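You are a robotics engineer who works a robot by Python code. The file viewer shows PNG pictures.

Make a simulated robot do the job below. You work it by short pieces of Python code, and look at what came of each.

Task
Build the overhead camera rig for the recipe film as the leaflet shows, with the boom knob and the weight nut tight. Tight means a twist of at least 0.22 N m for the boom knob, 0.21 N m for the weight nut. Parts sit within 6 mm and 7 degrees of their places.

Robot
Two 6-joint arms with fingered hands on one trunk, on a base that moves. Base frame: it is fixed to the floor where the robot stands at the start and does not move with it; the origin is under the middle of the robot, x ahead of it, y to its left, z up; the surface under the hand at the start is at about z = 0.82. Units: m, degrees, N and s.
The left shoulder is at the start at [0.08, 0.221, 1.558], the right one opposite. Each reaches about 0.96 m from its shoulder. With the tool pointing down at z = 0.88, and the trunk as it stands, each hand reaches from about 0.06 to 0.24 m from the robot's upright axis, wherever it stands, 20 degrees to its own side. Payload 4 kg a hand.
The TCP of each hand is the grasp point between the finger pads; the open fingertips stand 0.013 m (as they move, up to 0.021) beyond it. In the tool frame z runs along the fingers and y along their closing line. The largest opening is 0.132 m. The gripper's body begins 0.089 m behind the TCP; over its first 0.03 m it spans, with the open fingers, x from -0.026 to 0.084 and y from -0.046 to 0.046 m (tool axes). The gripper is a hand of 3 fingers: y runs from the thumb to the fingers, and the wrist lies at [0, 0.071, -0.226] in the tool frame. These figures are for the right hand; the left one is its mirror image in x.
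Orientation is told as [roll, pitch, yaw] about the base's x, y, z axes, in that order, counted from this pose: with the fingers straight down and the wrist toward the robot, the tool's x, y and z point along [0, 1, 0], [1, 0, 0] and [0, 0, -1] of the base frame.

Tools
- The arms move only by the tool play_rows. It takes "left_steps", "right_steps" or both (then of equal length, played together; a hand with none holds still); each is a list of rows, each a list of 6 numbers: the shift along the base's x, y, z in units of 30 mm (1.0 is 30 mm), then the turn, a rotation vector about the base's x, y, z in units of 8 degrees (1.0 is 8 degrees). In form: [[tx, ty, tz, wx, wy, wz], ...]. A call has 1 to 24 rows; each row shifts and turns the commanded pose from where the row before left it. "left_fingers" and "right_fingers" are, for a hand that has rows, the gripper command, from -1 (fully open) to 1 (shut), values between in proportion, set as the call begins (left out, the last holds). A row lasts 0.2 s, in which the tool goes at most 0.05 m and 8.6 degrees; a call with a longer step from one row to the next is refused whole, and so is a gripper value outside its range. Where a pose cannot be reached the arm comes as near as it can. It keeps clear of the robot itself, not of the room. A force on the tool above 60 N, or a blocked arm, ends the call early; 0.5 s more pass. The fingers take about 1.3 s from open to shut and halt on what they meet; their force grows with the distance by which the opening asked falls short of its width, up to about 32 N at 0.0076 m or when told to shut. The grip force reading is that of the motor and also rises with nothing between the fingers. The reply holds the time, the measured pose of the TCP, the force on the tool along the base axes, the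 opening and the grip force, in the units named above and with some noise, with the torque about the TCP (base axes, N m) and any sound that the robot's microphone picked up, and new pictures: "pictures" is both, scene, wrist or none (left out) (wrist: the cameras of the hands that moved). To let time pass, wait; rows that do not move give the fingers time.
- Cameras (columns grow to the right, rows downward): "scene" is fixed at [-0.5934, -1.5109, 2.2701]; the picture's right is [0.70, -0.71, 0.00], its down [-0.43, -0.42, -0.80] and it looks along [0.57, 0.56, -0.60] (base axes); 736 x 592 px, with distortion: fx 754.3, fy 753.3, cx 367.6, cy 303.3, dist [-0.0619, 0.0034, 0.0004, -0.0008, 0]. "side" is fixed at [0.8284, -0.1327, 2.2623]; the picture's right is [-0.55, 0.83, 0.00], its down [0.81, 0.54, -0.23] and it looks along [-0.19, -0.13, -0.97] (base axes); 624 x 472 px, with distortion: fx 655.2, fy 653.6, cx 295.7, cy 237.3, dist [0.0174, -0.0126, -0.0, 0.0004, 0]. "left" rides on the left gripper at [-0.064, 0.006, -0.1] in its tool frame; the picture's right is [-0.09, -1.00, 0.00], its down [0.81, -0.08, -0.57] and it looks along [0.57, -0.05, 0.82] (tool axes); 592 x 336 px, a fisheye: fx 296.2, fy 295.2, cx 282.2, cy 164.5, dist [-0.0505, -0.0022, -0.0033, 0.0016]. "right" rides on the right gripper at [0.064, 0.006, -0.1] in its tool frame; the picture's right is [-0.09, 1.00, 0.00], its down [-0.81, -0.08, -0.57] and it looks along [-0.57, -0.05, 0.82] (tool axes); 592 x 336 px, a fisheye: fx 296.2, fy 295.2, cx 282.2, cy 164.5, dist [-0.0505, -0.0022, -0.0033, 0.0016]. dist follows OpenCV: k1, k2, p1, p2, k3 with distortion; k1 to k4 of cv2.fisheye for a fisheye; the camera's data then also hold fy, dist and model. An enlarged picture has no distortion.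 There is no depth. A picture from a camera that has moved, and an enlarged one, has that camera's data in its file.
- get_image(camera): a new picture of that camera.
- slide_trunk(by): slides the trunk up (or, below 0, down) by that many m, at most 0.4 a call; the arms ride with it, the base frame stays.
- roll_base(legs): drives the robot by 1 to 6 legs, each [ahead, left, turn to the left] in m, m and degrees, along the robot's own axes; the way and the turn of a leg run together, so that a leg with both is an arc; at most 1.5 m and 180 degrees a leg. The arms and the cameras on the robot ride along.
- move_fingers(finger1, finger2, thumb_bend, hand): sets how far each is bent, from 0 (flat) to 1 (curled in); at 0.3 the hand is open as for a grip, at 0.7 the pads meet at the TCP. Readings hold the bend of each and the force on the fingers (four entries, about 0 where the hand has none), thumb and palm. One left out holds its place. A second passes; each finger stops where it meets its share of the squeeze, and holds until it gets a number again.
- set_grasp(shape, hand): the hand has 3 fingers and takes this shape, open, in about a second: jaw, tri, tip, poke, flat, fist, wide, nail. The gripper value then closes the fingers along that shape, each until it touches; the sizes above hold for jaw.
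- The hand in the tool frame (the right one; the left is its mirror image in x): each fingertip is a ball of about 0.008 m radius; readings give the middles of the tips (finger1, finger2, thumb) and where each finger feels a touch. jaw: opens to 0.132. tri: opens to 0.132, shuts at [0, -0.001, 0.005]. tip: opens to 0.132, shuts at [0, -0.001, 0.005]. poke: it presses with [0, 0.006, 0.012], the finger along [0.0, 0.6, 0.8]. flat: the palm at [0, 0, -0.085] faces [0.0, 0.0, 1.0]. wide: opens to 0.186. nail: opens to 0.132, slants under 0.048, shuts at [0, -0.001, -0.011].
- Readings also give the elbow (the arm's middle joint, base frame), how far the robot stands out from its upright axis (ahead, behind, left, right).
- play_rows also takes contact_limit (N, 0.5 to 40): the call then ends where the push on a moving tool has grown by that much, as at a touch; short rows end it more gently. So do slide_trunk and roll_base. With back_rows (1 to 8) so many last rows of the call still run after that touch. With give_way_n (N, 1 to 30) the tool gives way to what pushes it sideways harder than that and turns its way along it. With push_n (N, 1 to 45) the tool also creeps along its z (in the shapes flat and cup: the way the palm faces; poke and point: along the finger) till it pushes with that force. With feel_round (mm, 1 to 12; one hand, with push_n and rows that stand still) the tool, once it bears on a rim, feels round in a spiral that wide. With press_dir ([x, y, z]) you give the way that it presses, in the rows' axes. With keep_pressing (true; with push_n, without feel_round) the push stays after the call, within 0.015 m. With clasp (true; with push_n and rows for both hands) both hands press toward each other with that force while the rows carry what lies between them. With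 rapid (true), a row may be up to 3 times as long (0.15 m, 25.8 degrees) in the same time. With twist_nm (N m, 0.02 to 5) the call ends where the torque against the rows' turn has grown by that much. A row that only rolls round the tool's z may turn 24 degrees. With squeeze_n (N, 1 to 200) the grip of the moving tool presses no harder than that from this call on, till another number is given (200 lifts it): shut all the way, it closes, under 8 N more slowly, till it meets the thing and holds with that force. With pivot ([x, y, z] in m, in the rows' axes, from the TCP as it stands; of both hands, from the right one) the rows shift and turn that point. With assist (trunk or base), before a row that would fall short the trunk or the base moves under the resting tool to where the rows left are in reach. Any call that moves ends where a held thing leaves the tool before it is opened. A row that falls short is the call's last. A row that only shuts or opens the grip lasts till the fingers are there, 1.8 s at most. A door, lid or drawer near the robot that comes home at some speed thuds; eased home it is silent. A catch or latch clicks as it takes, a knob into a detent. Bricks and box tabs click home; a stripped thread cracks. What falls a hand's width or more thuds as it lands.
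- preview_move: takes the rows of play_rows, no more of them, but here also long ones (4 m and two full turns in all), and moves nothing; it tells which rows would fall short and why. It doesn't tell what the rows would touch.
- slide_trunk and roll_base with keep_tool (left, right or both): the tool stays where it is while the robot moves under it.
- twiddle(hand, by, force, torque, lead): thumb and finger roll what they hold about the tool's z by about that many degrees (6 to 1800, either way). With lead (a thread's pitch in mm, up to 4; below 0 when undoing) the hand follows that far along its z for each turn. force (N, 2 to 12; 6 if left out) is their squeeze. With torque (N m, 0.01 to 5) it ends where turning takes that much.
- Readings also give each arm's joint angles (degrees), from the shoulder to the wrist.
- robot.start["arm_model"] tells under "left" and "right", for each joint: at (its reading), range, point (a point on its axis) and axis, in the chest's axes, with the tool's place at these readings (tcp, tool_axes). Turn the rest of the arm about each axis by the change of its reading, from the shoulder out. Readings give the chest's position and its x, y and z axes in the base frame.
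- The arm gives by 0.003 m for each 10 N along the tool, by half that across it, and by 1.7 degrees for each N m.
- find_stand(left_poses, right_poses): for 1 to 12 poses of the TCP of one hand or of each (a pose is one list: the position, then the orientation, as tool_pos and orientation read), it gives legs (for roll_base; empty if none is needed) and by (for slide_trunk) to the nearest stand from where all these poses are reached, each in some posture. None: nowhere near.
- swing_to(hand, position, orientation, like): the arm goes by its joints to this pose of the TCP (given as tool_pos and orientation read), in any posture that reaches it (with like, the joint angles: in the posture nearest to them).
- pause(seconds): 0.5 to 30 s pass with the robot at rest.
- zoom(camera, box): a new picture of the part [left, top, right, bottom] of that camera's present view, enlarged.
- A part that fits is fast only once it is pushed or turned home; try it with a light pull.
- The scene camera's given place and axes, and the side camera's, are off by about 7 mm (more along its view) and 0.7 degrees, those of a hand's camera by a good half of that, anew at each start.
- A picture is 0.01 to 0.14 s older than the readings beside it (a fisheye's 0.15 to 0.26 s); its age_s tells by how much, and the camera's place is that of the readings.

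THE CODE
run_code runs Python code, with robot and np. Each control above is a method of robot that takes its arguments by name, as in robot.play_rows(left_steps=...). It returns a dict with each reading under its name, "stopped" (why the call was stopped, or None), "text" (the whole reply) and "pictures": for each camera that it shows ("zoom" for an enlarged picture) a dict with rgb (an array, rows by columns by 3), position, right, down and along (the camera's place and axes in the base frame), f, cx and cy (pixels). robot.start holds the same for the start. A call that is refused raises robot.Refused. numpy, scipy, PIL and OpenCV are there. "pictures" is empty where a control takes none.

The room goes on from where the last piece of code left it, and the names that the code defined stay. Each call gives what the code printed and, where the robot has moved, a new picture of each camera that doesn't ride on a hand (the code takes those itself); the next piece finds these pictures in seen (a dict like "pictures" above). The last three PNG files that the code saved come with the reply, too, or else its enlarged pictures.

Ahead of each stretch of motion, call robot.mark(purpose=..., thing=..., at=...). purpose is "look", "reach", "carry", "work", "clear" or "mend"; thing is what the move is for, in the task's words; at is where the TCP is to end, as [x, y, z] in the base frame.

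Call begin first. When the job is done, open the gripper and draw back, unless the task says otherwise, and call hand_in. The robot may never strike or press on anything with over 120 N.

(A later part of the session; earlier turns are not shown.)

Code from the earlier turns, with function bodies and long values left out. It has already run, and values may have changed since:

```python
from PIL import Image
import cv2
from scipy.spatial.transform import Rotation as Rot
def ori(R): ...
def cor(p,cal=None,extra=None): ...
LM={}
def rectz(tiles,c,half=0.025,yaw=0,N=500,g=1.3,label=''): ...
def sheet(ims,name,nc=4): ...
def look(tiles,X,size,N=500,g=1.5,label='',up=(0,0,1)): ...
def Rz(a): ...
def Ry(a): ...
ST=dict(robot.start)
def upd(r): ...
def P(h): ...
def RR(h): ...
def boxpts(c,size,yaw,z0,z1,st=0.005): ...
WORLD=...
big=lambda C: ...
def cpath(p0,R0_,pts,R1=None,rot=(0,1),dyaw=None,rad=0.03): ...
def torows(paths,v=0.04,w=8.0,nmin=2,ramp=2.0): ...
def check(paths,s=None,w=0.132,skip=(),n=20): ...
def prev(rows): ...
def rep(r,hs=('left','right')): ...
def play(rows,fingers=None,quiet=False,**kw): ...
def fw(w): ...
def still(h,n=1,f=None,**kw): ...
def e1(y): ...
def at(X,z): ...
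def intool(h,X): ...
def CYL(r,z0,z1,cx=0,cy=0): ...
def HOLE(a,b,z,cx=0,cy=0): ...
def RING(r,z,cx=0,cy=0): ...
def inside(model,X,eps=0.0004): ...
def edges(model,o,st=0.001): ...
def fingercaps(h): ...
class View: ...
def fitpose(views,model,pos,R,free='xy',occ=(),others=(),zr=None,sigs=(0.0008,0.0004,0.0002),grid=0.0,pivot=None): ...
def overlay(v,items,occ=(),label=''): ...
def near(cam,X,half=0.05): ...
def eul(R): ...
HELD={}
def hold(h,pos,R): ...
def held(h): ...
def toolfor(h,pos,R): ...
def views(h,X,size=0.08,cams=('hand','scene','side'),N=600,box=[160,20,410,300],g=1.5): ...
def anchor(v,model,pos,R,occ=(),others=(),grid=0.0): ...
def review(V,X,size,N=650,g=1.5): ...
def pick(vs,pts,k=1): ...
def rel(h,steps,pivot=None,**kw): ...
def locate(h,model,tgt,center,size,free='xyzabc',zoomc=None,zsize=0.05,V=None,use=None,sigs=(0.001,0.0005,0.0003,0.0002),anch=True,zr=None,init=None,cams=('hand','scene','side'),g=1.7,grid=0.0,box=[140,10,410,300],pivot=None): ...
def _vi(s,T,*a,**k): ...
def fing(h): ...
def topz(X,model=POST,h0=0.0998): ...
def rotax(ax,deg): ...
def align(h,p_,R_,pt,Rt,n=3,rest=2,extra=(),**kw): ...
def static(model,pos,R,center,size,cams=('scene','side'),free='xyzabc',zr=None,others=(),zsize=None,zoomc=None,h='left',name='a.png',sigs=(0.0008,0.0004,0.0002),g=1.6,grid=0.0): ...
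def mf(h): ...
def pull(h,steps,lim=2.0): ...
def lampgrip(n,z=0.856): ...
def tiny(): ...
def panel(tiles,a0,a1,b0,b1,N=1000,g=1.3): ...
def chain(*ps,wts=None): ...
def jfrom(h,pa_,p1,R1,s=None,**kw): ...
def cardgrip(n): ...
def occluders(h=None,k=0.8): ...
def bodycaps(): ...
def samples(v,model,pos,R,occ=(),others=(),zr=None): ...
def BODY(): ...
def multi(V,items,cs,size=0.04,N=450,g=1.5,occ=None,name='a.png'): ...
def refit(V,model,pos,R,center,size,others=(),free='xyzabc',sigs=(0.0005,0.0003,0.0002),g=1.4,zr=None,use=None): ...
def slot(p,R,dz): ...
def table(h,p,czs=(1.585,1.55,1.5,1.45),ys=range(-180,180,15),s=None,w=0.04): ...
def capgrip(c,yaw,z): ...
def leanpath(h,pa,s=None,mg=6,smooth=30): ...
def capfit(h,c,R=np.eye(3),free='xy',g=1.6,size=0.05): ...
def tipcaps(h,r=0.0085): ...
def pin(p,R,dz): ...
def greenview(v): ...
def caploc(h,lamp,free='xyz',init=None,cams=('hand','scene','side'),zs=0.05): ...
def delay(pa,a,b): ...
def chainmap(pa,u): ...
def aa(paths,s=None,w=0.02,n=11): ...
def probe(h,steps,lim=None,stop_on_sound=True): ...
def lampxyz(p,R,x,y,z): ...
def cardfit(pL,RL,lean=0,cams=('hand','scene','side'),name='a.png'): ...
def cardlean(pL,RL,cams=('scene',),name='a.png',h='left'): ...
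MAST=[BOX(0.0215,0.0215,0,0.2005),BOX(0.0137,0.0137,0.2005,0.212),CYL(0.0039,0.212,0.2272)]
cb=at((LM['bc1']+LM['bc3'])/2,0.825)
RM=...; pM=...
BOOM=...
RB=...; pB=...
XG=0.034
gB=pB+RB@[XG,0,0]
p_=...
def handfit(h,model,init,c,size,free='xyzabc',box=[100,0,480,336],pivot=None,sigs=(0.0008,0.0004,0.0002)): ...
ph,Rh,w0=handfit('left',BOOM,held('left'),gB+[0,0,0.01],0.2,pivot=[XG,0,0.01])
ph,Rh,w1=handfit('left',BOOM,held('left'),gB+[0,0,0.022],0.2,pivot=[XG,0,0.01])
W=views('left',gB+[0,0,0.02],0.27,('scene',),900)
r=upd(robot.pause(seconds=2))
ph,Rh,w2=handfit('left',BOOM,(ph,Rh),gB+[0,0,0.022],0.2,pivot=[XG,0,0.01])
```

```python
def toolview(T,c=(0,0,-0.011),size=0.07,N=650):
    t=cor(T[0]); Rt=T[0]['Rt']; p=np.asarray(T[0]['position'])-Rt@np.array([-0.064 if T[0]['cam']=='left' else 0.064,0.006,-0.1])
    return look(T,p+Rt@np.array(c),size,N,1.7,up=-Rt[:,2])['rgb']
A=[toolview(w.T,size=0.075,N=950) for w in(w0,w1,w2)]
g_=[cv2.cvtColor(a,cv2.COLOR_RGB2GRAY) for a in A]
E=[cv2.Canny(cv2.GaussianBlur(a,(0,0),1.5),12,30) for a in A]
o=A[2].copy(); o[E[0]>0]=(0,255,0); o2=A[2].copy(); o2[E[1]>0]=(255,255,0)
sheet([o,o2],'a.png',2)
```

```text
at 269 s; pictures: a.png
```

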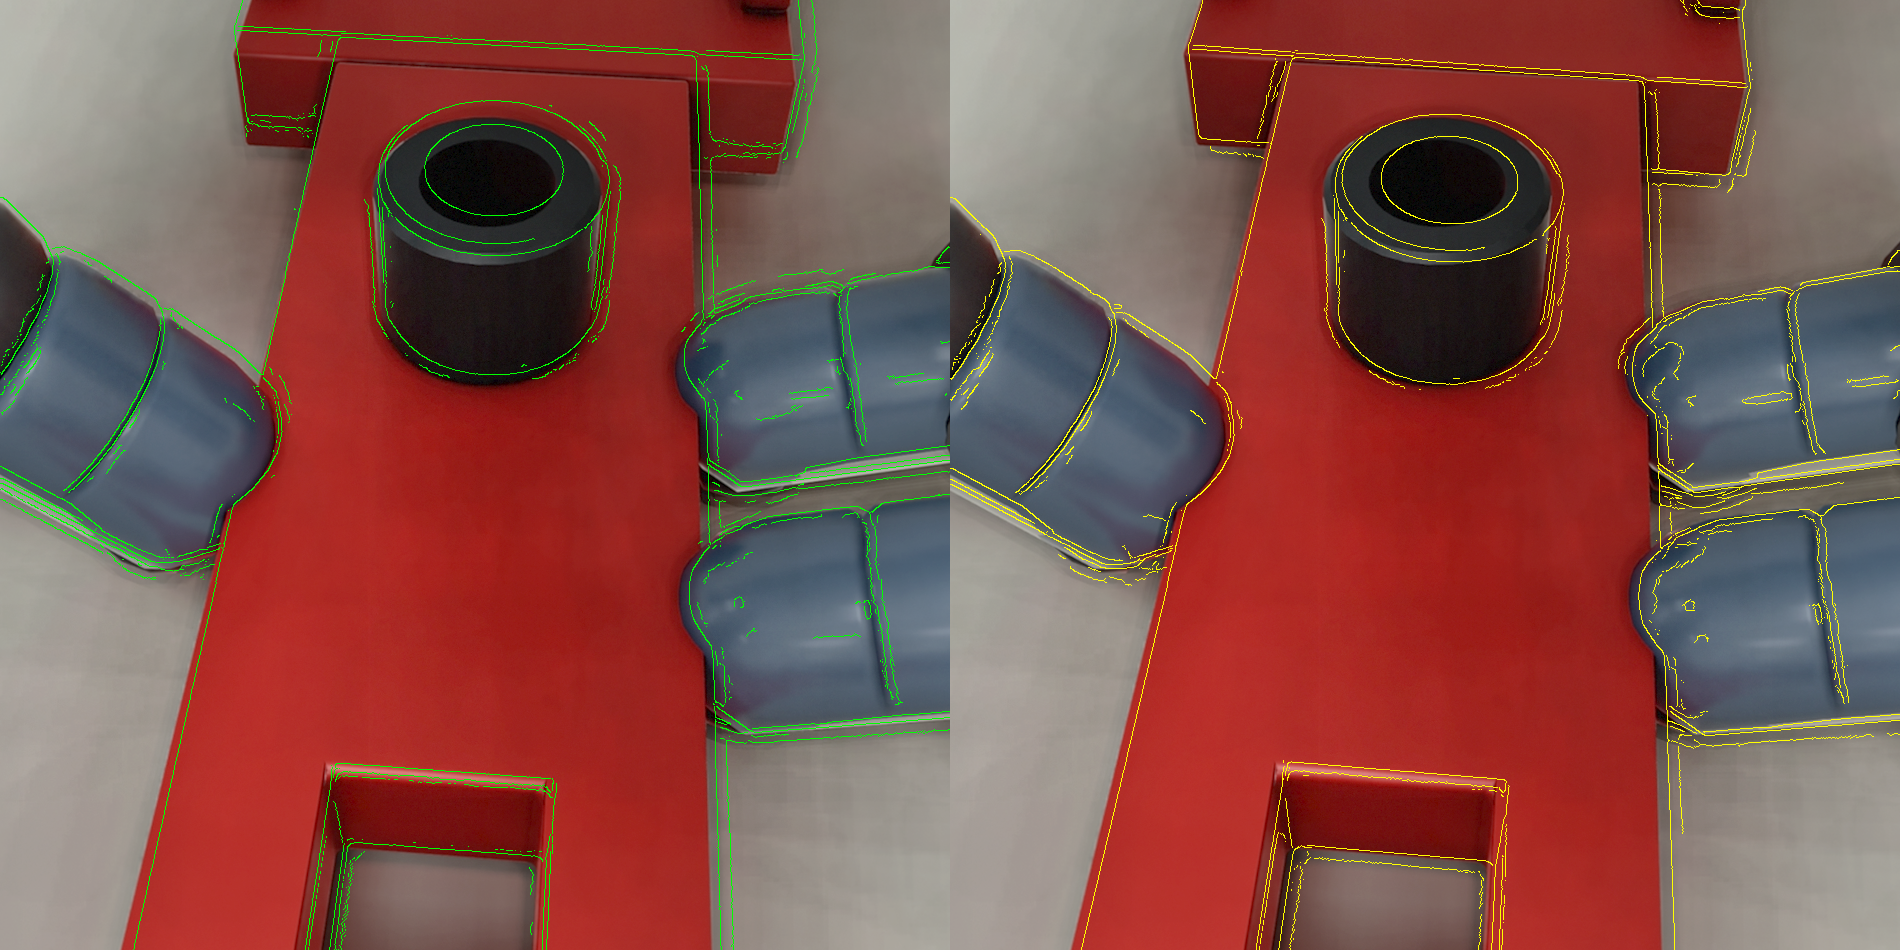

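```python
robot.mark(purpose='mend',thing='boom',at=at(pB+RB@[0.045,0,0],0.818).tolist())
r=rel('left',[((0,0,-8),None,2),((0,0,-4.2),None,2),((0,0,0),None,1)]); print(mf('left'),ST['left_touch'])
r=still('left',3,f=fw(0.043),quiet=True)
d=10.0*e1(75.4)
r=rel('left',[((d[0]/2,d[1]/2,1.0),None,1),((d[0]/2,d[1]/2,-1.5),None,1),((0,0,0),None,2)]); fing('left')
pB,RB,ims=static(BOOM,pB,RB,cb,0.3,name='a.png',free='xyc',sigs=(0.0008,0.0004),zoomc=gB+[0,0,0.01],zsize=0.14,cams=('hand','scene'))
print(intool('left',pB))
```

```text
t 269.9 stopped None
 left [0.5221, 0.003, 0.8194] [0.6, 0.0, -14.8] F[-0.2, 0.3, -1.9] T[-0.01, -0.02, 0.01] w 0.0315 g 14.6
 left_touch: [[-0.0119, 0.0185, -0.0106], [0.0104, 0.018, -0.0104], [-0.0007, -0.0173, -0.0116]] | left joints allow a turn about the tool's z of: [170.0, -160.0]
[ 0.18 -0.01 -2.8 ] [[-0.0119, 0.0185, -0.0106], [0.0104, 0.018, -0.0104], [-0.0007, -0.0173, -0.0116]]
t 272.2 stopped None
 left [0.5232, 0.0109, 0.8182] [0.4, 0.0, -14.6] F[0.2, -0.4, 1.2] T[0.01, 0.05, 0.03] w 0.0419 g 0.0
 left_mean force: [-0.44, -0.2, 2.1] | left_touch: [-, -, [-0.0046, -0.0304, -0.0017]] | right_mean force: [-0.06, -0.12, 0.02] | left joints allow a turn about the tool's z of: [170.0, -160.0]
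  tips [[-0.0119, 0.0292, -0.011], [0.0122, 0.0296, -0.0102], [0.0002, -0.0291, -0.0122]] forces [0.1, 0.0, 0.0, 0.1, 1.5, 0.1] bend [0.61, 0.61, 0.48]
static [ 0.5118 -0.0305  0.8178] [ 0.   0.  75.4]
[-42.98  -0.63   0.15]
at 272 s; pictures: scene, side, a.png
```

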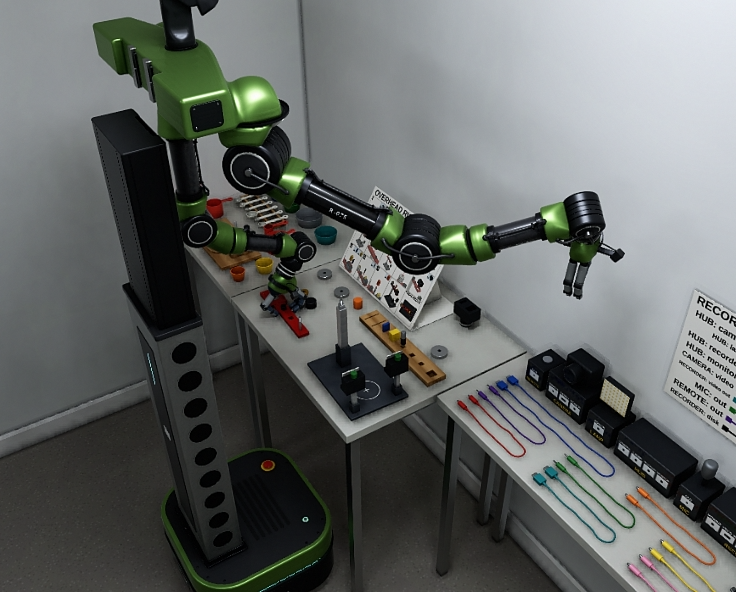

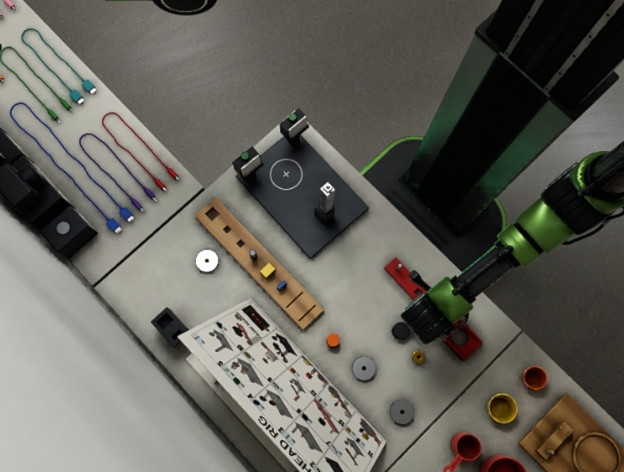

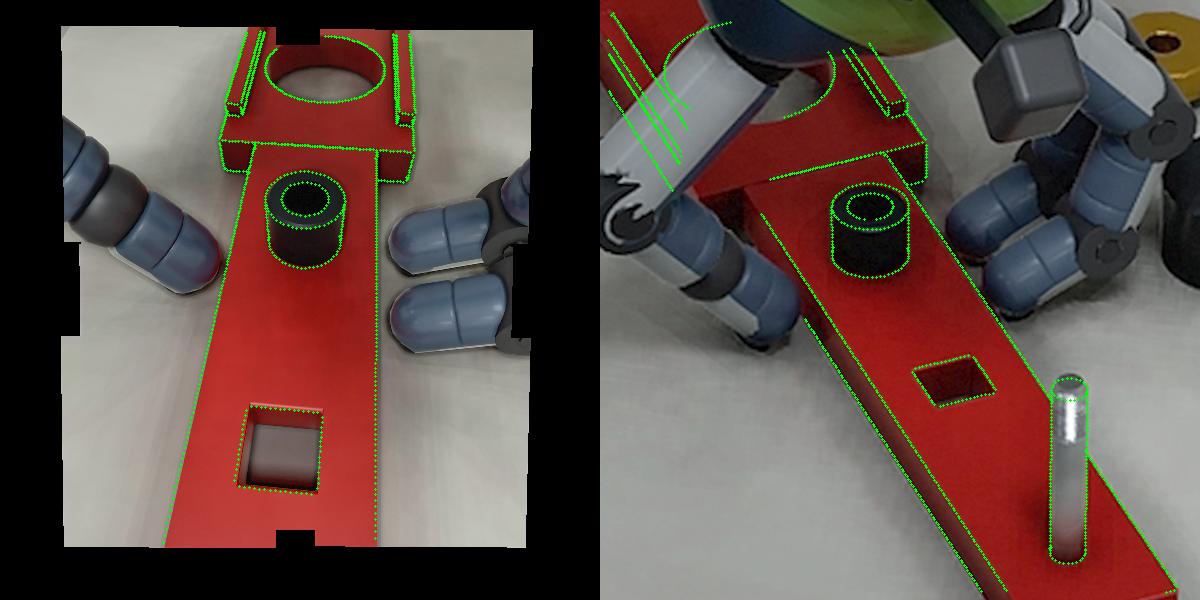

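```python
d=1.5*e1(75.4)
r=rel('left',[(d,None,1),((0,0,0),None,5)],fingers={'left':1},squeeze_n=20,push_n=5); fing('left')
hold('left',pB,RB)
ph,Rh,w0=handfit('left',BOOM,held('left'),at(P('left'),0.828),0.2,pivot=[0.045,0,0.01])
RBt=Rz(-16.0-90); pBt=pM+RM@[0,0,0.2272+0.008]
tB,RtB=toolfor('left',pBt,RBt); print(tB,ori(RtB))
dy=((ori(RtB)[2]-ori(RR('left'))[2])%360)-360; print(dy)
pa=cpath(P('left'),RR('left'),[P('left')+[0,0,0.035],P('left')+[0.0,-0.012,0.075],[0.51,-0.06,0.99],[0.50,-0.14,1.09],at(tB,1.092),tB],RtB,rot=(0.04,0.62),dyaw=dy,rad=[0.02,0.03,0.05,0.06,0.02])
pa=leanpath('left',pa,mg=2)
check({'left':pa},w=0.06)
def heldclear(h,pa,pts,skip=()):
    out=[]
    for i in range(0,len(pa),4):
        p,R=pa[i]; X=p+(HELD[h][0]+pts@HELD[h][1].T)@R.T
        out.append((min((round(float(cKDTree(W_).query(X)[0].min()),3),k) for k,W_ in WORLD.items() if k not in skip),i,round(float(X[:,2].min()),3)))
    return out
from scipy.spatial import cKDTree
BP=np.vstack([boxpts((0,0),(0.178,0.036),0,0,0.012,0.008),boxpts((0.13,0),(0.084,0.058),0,0,0.015,0.008)])
WORLD.pop('bstud',None)
WORLD['knob']=boxpts(LM['knob'][:2],(0.036,0.036),0,0.82,0.841); WORLD['foam']=boxpts(LM['orange'][:2],(0.028,0.028),0,0.82,0.847); WORLD['nut']=boxpts(LM['nut'][:2],(0.028,0.028),0,0.82,0.831)
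hc=heldclear('left',pa,BP); print(hc[::2])
print([np.round(pa[i][0],3).tolist()+np.round(ori(pa[i][1])).tolist() for i in range(0,len(pa),len(pa)//10)])
rows=torows({'left':pa},0.025,7,ramp=3); prev(rows); tiny()
```

```text
t 273.8 stopped None
 left [0.5242, 0.0145, 0.8173] [0.5, -0.1, -14.9] F[-0.6, 0.6, 6.0] T[-0.03, 0.04, -0.04] w 0.0322 g 19.9
 left_mean force: [-1.04, -0.23, 2.71] | left_touch: [[-0.0114, 0.0184, -0.0108], [0.0111, 0.0179, -0.0109], [-0.0012, -0.0192, -0.0111]] | right_mean force: [-0.08, -0.19, -0.06] | left joints allow a turn about the tool's z of: [170.0, -160.0]
  tips [[-0.0122, 0.0244, -0.0111], [0.0125, 0.0224, -0.0111], [0.0002, -0.0244, -0.0133]] forces [9.3, 9.2, 0.1, 0.1, 22.4, 0.1] bend [0.66, 0.66, 0.48]
in tool [-46.35   0.36  -0.51] [ 0.12  0.14 -0.27]
[ 0.46851111 -0.34412814  1.06523856] [ 5.00000000e-01 -1.00000000e-01  1.63661043e+02]
-181.43895748571137
lean max 10.9
left clear (0.031, 'tip', 'mast', 170) margin 2.2 Dmax 0.616 zmin 0.817 maxjump 20.0 end [ -65.    6.  103.  -34.  -87. -124.]
arm-arm 0.151
[((0.046, 'knob'), 0, 0.818), ((0.046, 'knob'), 8, 0.838), ((0.05, 'knob'), 16, 0.858), ((0.059, 'knob'), 24, 0.876), ((0.07, 'knob'), 32, 0.892), ((0.088, 'knob'), 40, 0.906), ((0.106, 'knob'), 48, 0.919), ((0.121, 'knob'), 56, 0.934), ((0.139, 'knob'), 64, 0.953), ((0.157, 'knob'), 72, 0.975), ((0.132, 'mast'), 80, 0.999), ((0.09, 'mast'), 88, 1.021), ((0.064, 'mast'), 96, 1.041), ((0.054, 'mast'), 104, 1.058), ((0.041, 'mast'), 112, 1.071), ((0.03, 'mast'), 120, 1.081), ((0.03, 'mast'), 128, 1.088), ((0.033, 'mast'), 136, 1.091), ((0.034, 'mast'), 144, 1.091), ((0.035, 'mast'), 152, 1.091), ((0.034, 'mast'), 160, 1.092), ((0.034, 'mast'), 168, 1.092), ((0.035, 'mast'), 176, 1.092), ((0.036, 'mast'), 184, 1.092), ((0.031,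 'mast'), 192, 1.086), ((0.014, 'mast'), 200, 1.066)]
[[0.524, 0.014, 0.817, 1.0, -0.0, -15.0], [0.524, 0.009, 0.871, 1.0, -8.0, -20.0], [0.52, -0.014, 0.919, 5.0, -10.0, -49.0], [0.514, -0.044, 0.964, 9.0, -5.0, -92.0], [0.508, -0.075, 1.008, 4.0, 1.0, -138.0], [0.504, -0.108, 1.05, 1.0, 0.0, -176.0], [0.498, -0.151, 1.081, 1.0, -0.0, 164.0], [0.49, -0.203, 1.091, 1.0, -0.0, 164.0], [0.482, -0.256, 1.091, 1.0, -0.0, 164.0], [0.474, -0.31, 1.092, 1.0, -0.0, 164.0], [0.469, -0.344, 1.065, 1.0, -0.0, 164.0]]
39 rows; every row is in reach
left fingertips at the last pose, as now bent (base frame): [[0.449, -0.327, 1.074], [0.443, -0.351, 1.074], [0.492, -0.352, 1.076]]
at 274 s; pictures: scene, side, t.png
```

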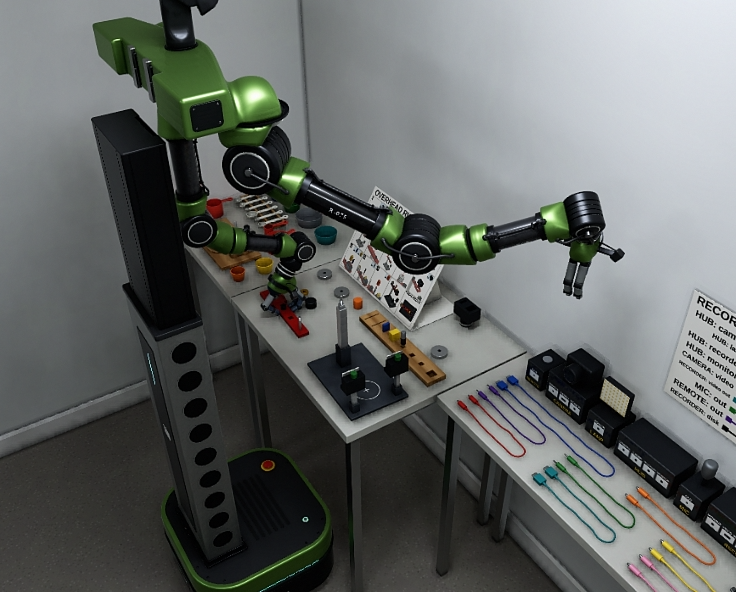

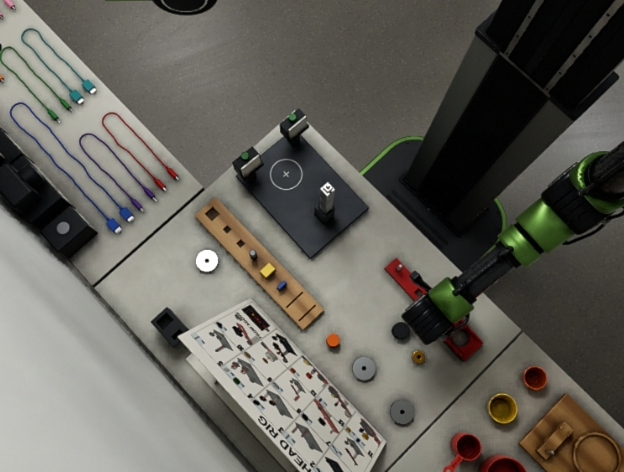

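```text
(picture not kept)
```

```python
pa=cpath(P('left'),RR('left'),[P('left')+[0,0,0.035],P('left')+[0.0,-0.012,0.075],[0.51,-0.06,0.99],[0.50,-0.14,1.09],at(tB,1.09),tB],RtB,rot=(0.04,0.5),dyaw=dy,rad=[0.02,0.03,0.05,0.06,0.02])
pa=leanpath('left',pa,mg=2,smooth=20); check({'left':pa},w=0.06)
rows=torows({'left':pa},0.032,8,ramp=3); x=rows['left']; print(len(x)); prev(rows)
robot.mark(purpose='carry',thing='boom',at=tB.tolist())
k=len(x)-22
r=play({'left':x[:k]}); fing('left')
ph,Rh,w1=handfit('left',BOOM,held('left'),P('left')+[0,0,0.01],0.2,pivot=[0.045,0,0.01])
A=[toolview(w.T,size=0.075,N=950) for w in(w0,w1)]
E=cv2.Canny(cv2.GaussianBlur(cv2.cvtColor(A[0],cv2.COLOR_RGB2GRAY),(0,0),1.5),12,30); o=A[1].copy(); o[E>0]=(0,255,0); sheet([o],'a.png')
```

```text
lean max 7.9
left clear (0.01, 'tip', 'knob', 0) margin 2.4 Dmax 0.616 zmin 0.817 maxjump 24.0 end [ -65.    6.  103.  -34.  -87. -124.]
arm-arm 0.151
35
35 rows; every row is in reach
left fingertips at the last pose, as now bent (base frame): [[0.449, -0.327, 1.074], [0.443, -0.35, 1.074], [0.492, -0.352, 1.076]]
t 276.9 stopped None
 left [0.5159, -0.0345, 0.9441] [4.7, -1.2, -99.9] F[-0.4, -0.5, -2.5] T[-0.03, -0.04, 0.03] w 0.0316 g 19.8
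 left_touch: [[-0.0123, 0.0177, -0.011], [0.0111, 0.0175, -0.0108], [0.0002, -0.0178, -0.0134]] | left joints allow a turn about the tool's z of: [100.0, -20.0]
  tips [[-0.0119, 0.0227, -0.0111], [0.0125, 0.0224, -0.0111], [0.0002, -0.0244, -0.0133]] forces [9.0, 8.4, 0.0, 0.0, 17.5, 0.0] bend [0.66, 0.66, 0.48]
in tool [-45.44  -0.95   2.15] [0.02 1.36 0.14]
at 277 s; pictures: scene, side, a.png
```

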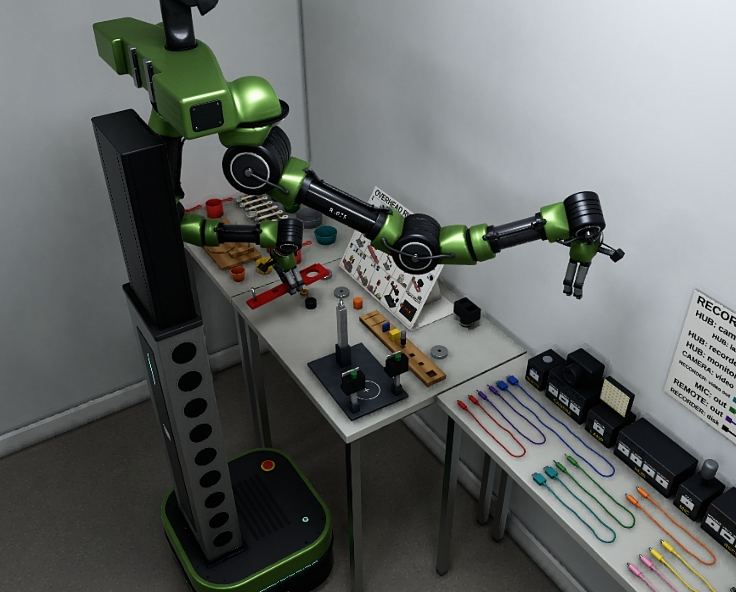

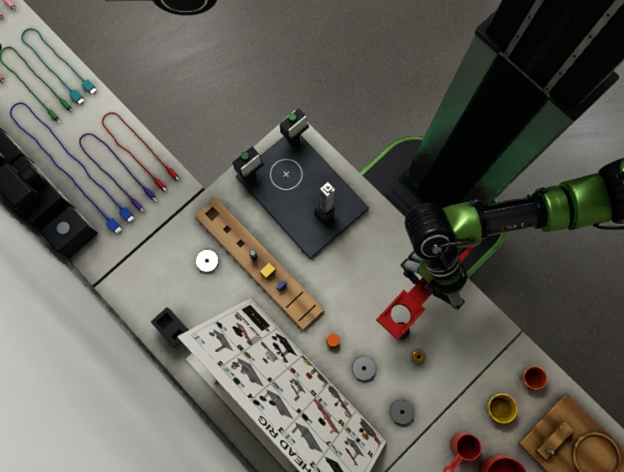

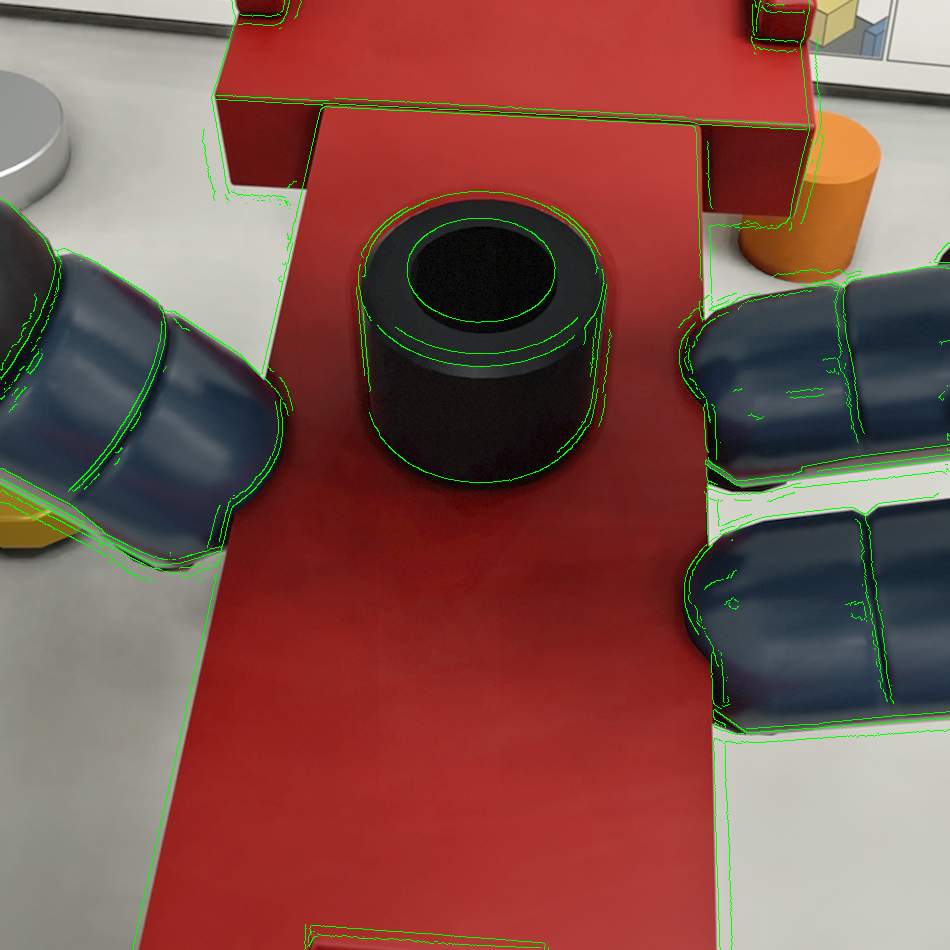

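```python
hold('left',ph,Rh)
robot.mark(purpose='carry',thing='boom',at=tB.tolist())
r=play({'left':np.vstack([x[k:],np.zeros((2,6))])}); fing('left')
mM=(MAST,pM,RM)
ph,Rh,w2=handfit('left',BOOM,held('left'),P('left')+[0,0,0.01],0.2,pivot=[0.045,0,0.01])
p_,R_,V=locate('left',BOOM,mM,P('left')+[0,0,0.005],0.3,init=(ph,Rh),zoomc=pM+[0,0,0.228],zsize=0.08,sigs=(0.001,0.0005,0.0003),use=[1,2],anch=False,box=[100,0,480,336],pivot=[0.045,0,0.01])
print(np.round((p_-(pM+RM@[0,0,0.2272]))*1000,2),np.round((p_-ph)*1000,2))
```

```text
t 281.9 stopped None
 left [0.4697, -0.3447, 1.0633] [0.0, -0.1, 164.1] F[-0.5, -0.4, -2.7] T[-0.02, 0.01, -0.03] w 0.0312 g 19.5
 left_mean force: [0.65, -0.77, -3.34] | left_touch: [[-0.0116, 0.0178, -0.0114], [0.0124, 0.0186, -0.0113], [0.0003, -0.0179, -0.0133]] | right_mean force: [0.34, 0.43, 0.24] | left joints allow a turn about the tool's z of: [40.0, -40.0]
  tips [[-0.0119, 0.0227, -0.0111], [0.0125, 0.0224, -0.0111], [0.0002, -0.0244, -0.0133]] forces [9.5, 8.1, 0.1, 0.0, 17.5, 0.1] bend [0.66, 0.66, 0.48]
in tool [-4.744e+01  3.000e-02  8.000e-02] [ 0.37 -1.49  0.08]
part [ 0.4816 -0.3001  1.0636] [   0.5    0.7 -105.7]
[-0.45 -0.65  5.9 ] [-1.08 -1.04  0.37]
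at 282 s; pictures: scene, side, a.png
```

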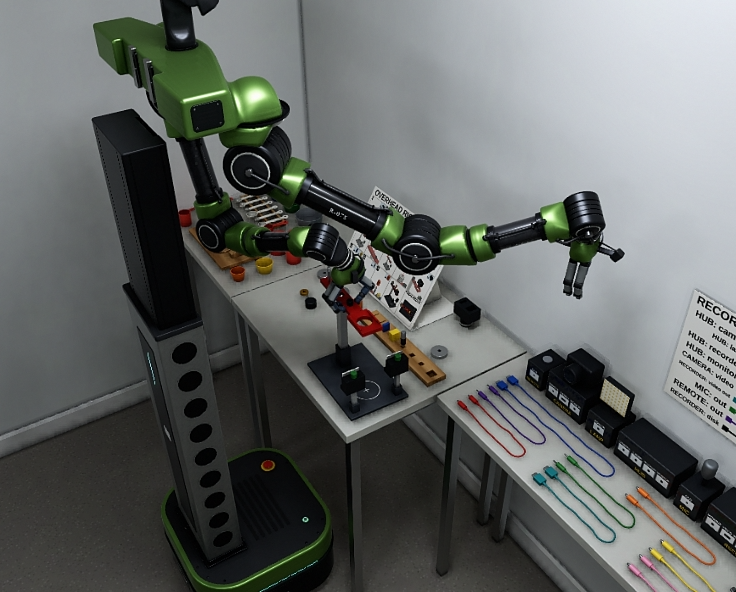

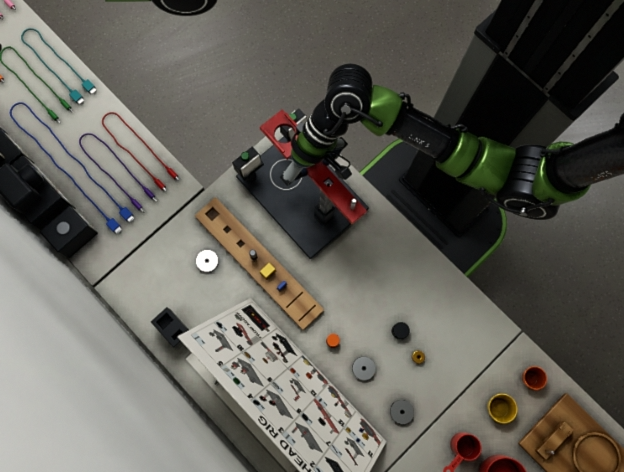

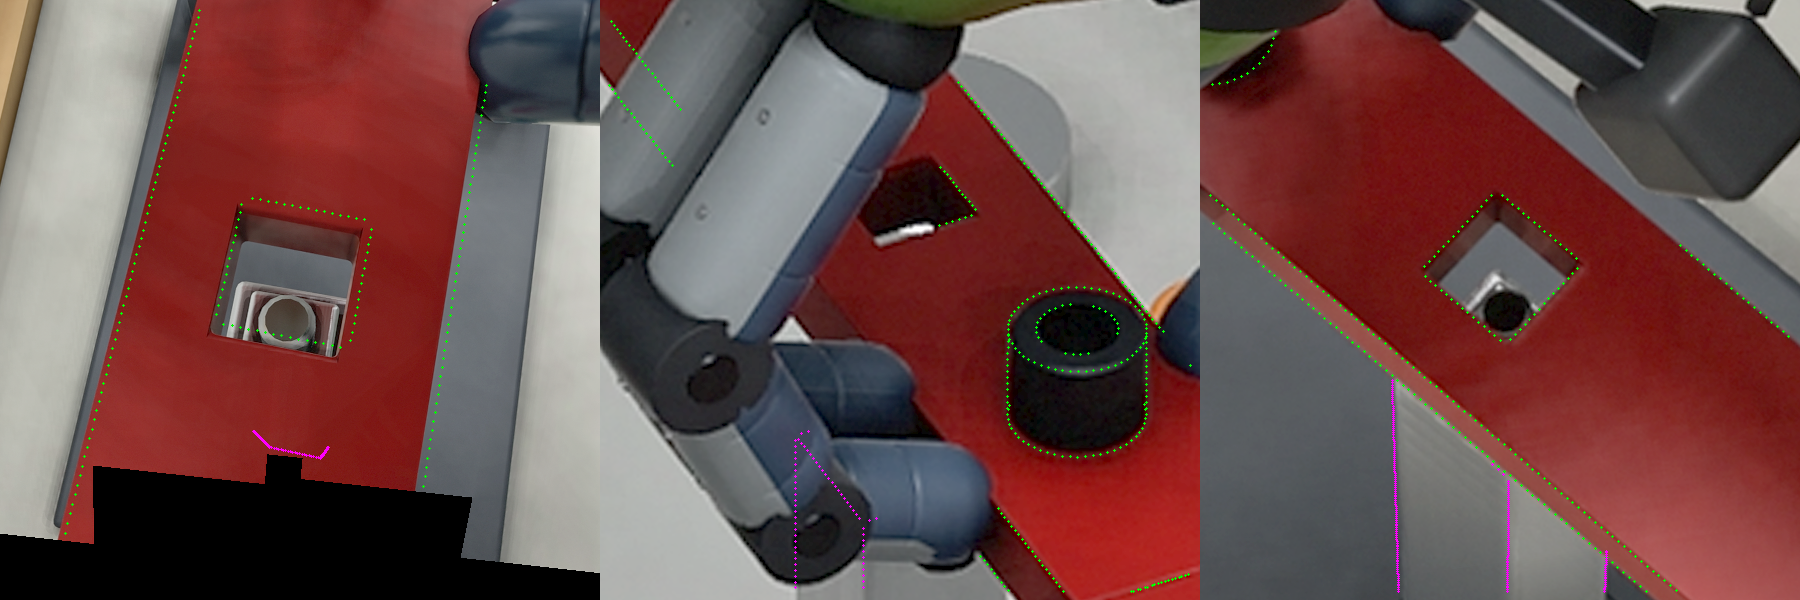

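```python
RBt=RM@Rz(-90+0.8)
robot.mark(purpose='carry',thing='boom',at=toolfor('left',pM+RM@[0,0,0.2005],RBt)[0].tolist())
r=align('left',p_,R_,pM+RM@[0,0,0.2145],RBt,n=4,rest=2)
p_,R_,V=locate('left',BOOM,mM,P('left')+[0,0,0.005],0.3,zoomc=pM+[0,0,0.218],zsize=0.05,sigs=(0.0006,0.0003),use=[1,2],anch=False,box=[100,0,480,336],pivot=[0.045,0,0.01])
print(np.round((p_-(pM+RM@[0,0,0.212]))*1000,2))
im=rectz(V[0].T,pM+RM@[0,0,0.2125],half=0.016,yaw=-16,N=900,g=1.9); Image.fromarray(im).save('c.png')
```

```text
t 283.1 stopped None
 left [0.4705, -0.3444, 1.0457] [0.8, -0.8, 164.1] F[-0.7, -0.5, -3.3] T[-0.03, -0.01, 0.02] w 0.0312 g 20.4
 left_mean force: [0.52, -0.16, -3.63] | left_touch: [[-0.0119, 0.0182, -0.0112], [0.0123, 0.0179, -0.0107], [-0.0005, -0.0183, -0.0131]] | right_mean force: [-0.4, 0.0, 0.0] | left joints allow a turn about the tool's z of: [40.0, -50.0]
part [ 0.4821 -0.2994  1.0448] [-1.000e-01 -2.000e-01 -1.058e+02]
[0.19 0.16 2.35]
at 283 s; pictures: scene, side, a.png, c.png
```

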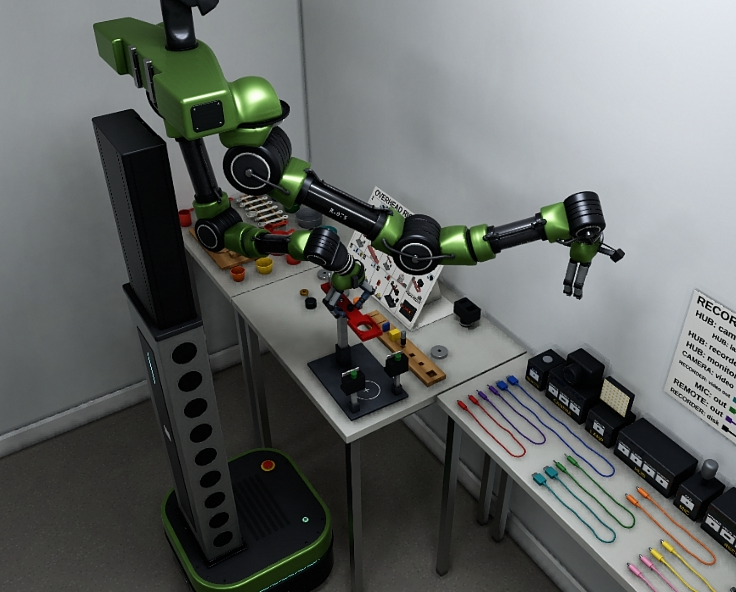

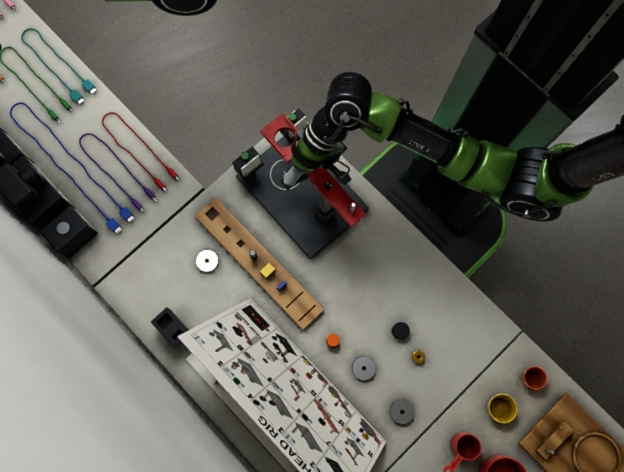

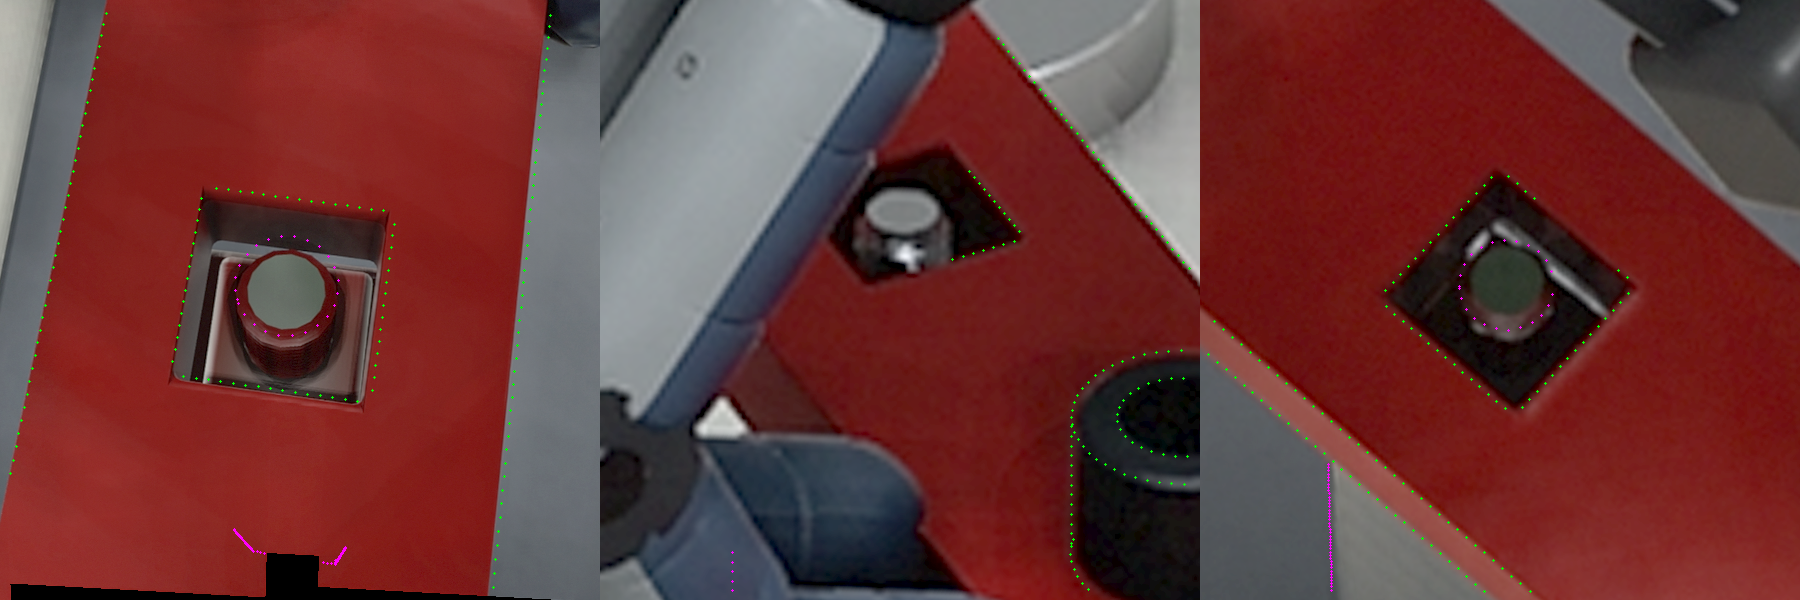

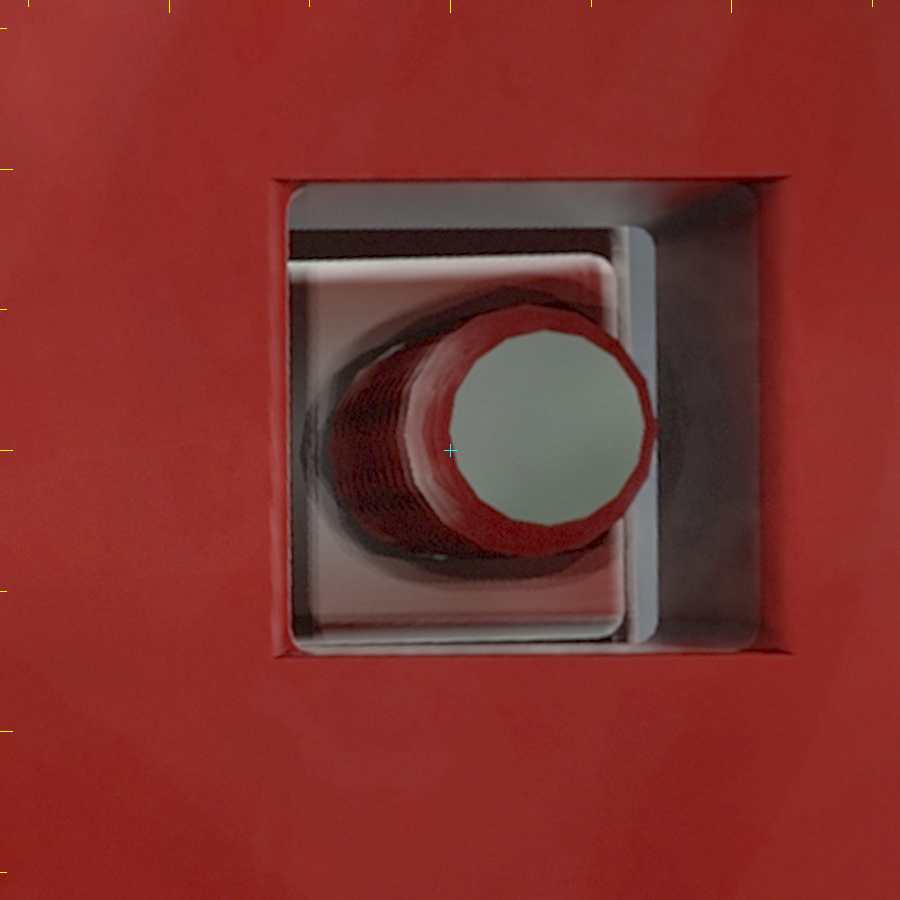

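```python
d=-0.45*e1(-15)+0.2*e1(75)
x0=P('left').copy()
r=rel('left',[(d+[0,0,-0.6],(0,0,1.0),1),((0,0,0),None,1),((0,0,-4),None,3),((0,0,-12),None,7),((0,0,0),None,2)],pivot=p_,contact_limit=3.0)
print((P('left')-x0)*1000); fing('left')
p_,R_,V=locate('left',BOOM,mM,P('left')+[0,0,0.005],0.3,zoomc=pM+[0,0,0.21],zsize=0.06,sigs=(0.0008,0.0004,0.0003),use=[1,2],anch=False,box=[100,0,480,336],pivot=[0.045,0,0.01])
print(np.round((p_-(pM+RM@[0,0,0.2005]))*1000,2))
```

```text
t 286.1 stopped None
 left [0.4706, -0.3444, 1.0284] [1.0, -0.5, 165.1] F[-0.8, -1.0, -0.8] T[0.03, 0.0, -0.01] w 0.0312 g 20.4
 left_mean force: [-0.66, -0.18, -1.57] | left_touch: [[-0.0116, 0.0167, -0.012], [0.0122, 0.0173, -0.0108], [0.0001, -0.019, -0.0112]] | right_mean force: [-0.11, 0.0, 0.03] | left joints allow a turn about the tool's z of: [40.0, -50.0]
[  0.1   0.  -17.3]
  tips [[-0.0123, 0.0217, -0.0123], [0.0125, 0.0224, -0.0111], [0.0002, -0.025, -0.0122]] forces [10.0, 8.3, 0.0, 0.0, 18.4, 0.1] bend [0.67, 0.66, 0.48]
part [ 0.4817 -0.2997  1.0319] [  -1.1    2.7 -104.8]
[-0.22 -0.08  0.86]
at 286 s; pictures: scene, side, a.png
```

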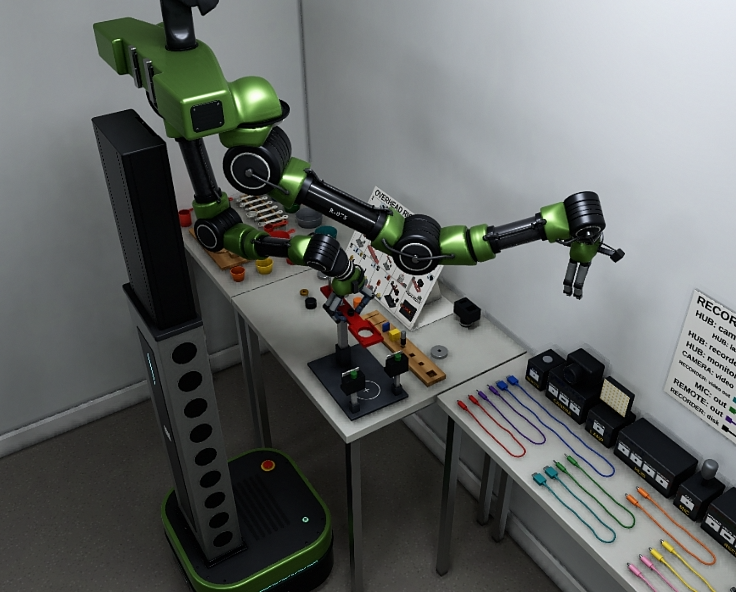

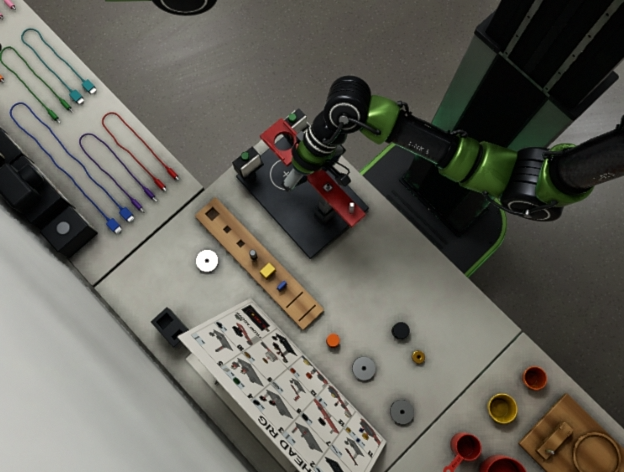

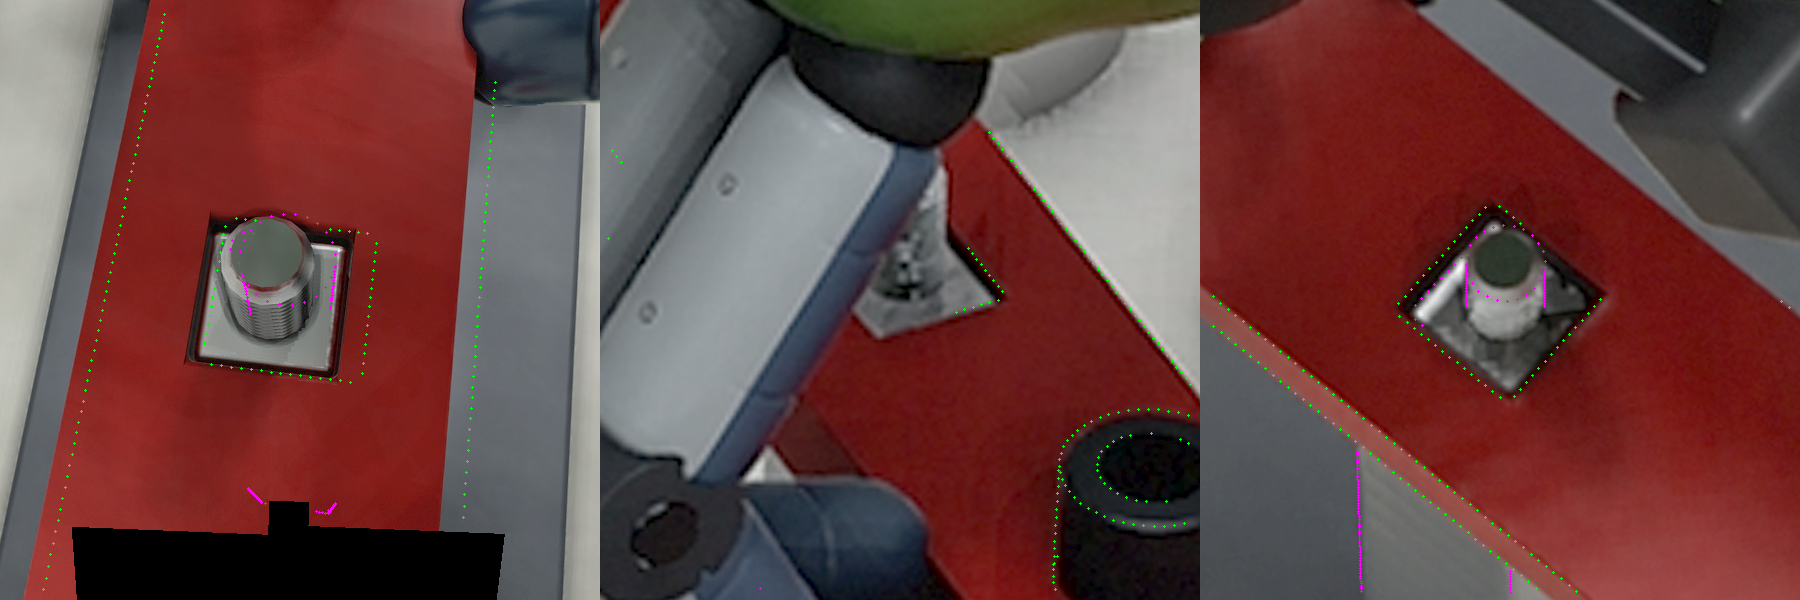

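```python
robot.mark(purpose='carry',thing='boom',at=(P('left')-[0,0,0.003]).tolist())
for i in range(3):
    r=rel('left',[((0,0,-1.4),(0,0,0),1),((0,0,0),None,2)],quiet=True); print(P('left'),mf('left'),ST['left_ft_torque'])
    if mf('left')[2]>-0.4: break
p_,R_,V=locate('left',BOOM,mM,P('left')+[0,0,0.005],0.3,init=(p_,R_@Ry(1.5)),zoomc=pM+[0,0,0.21],zsize=0.1,sigs=(0.001,0.0005,0.0003),use=[1,2],anch=False,box=[100,0,480,336],pivot=[0.0,0,0.0])
print(np.round((p_-(pM+RM@[0,0,0.2005]))*1000,2))
```

```text
[ 0.4707 -0.3453  1.0285] [ 0.07 -0.9   0.04] [0.1, -0.03, 0.02]
part [ 0.4818 -0.2995  1.032 ] [  -0.5    4.2 -104.8]
[-0.08  0.08  0.98]
at 287 s; pictures: scene, side, a.png
```

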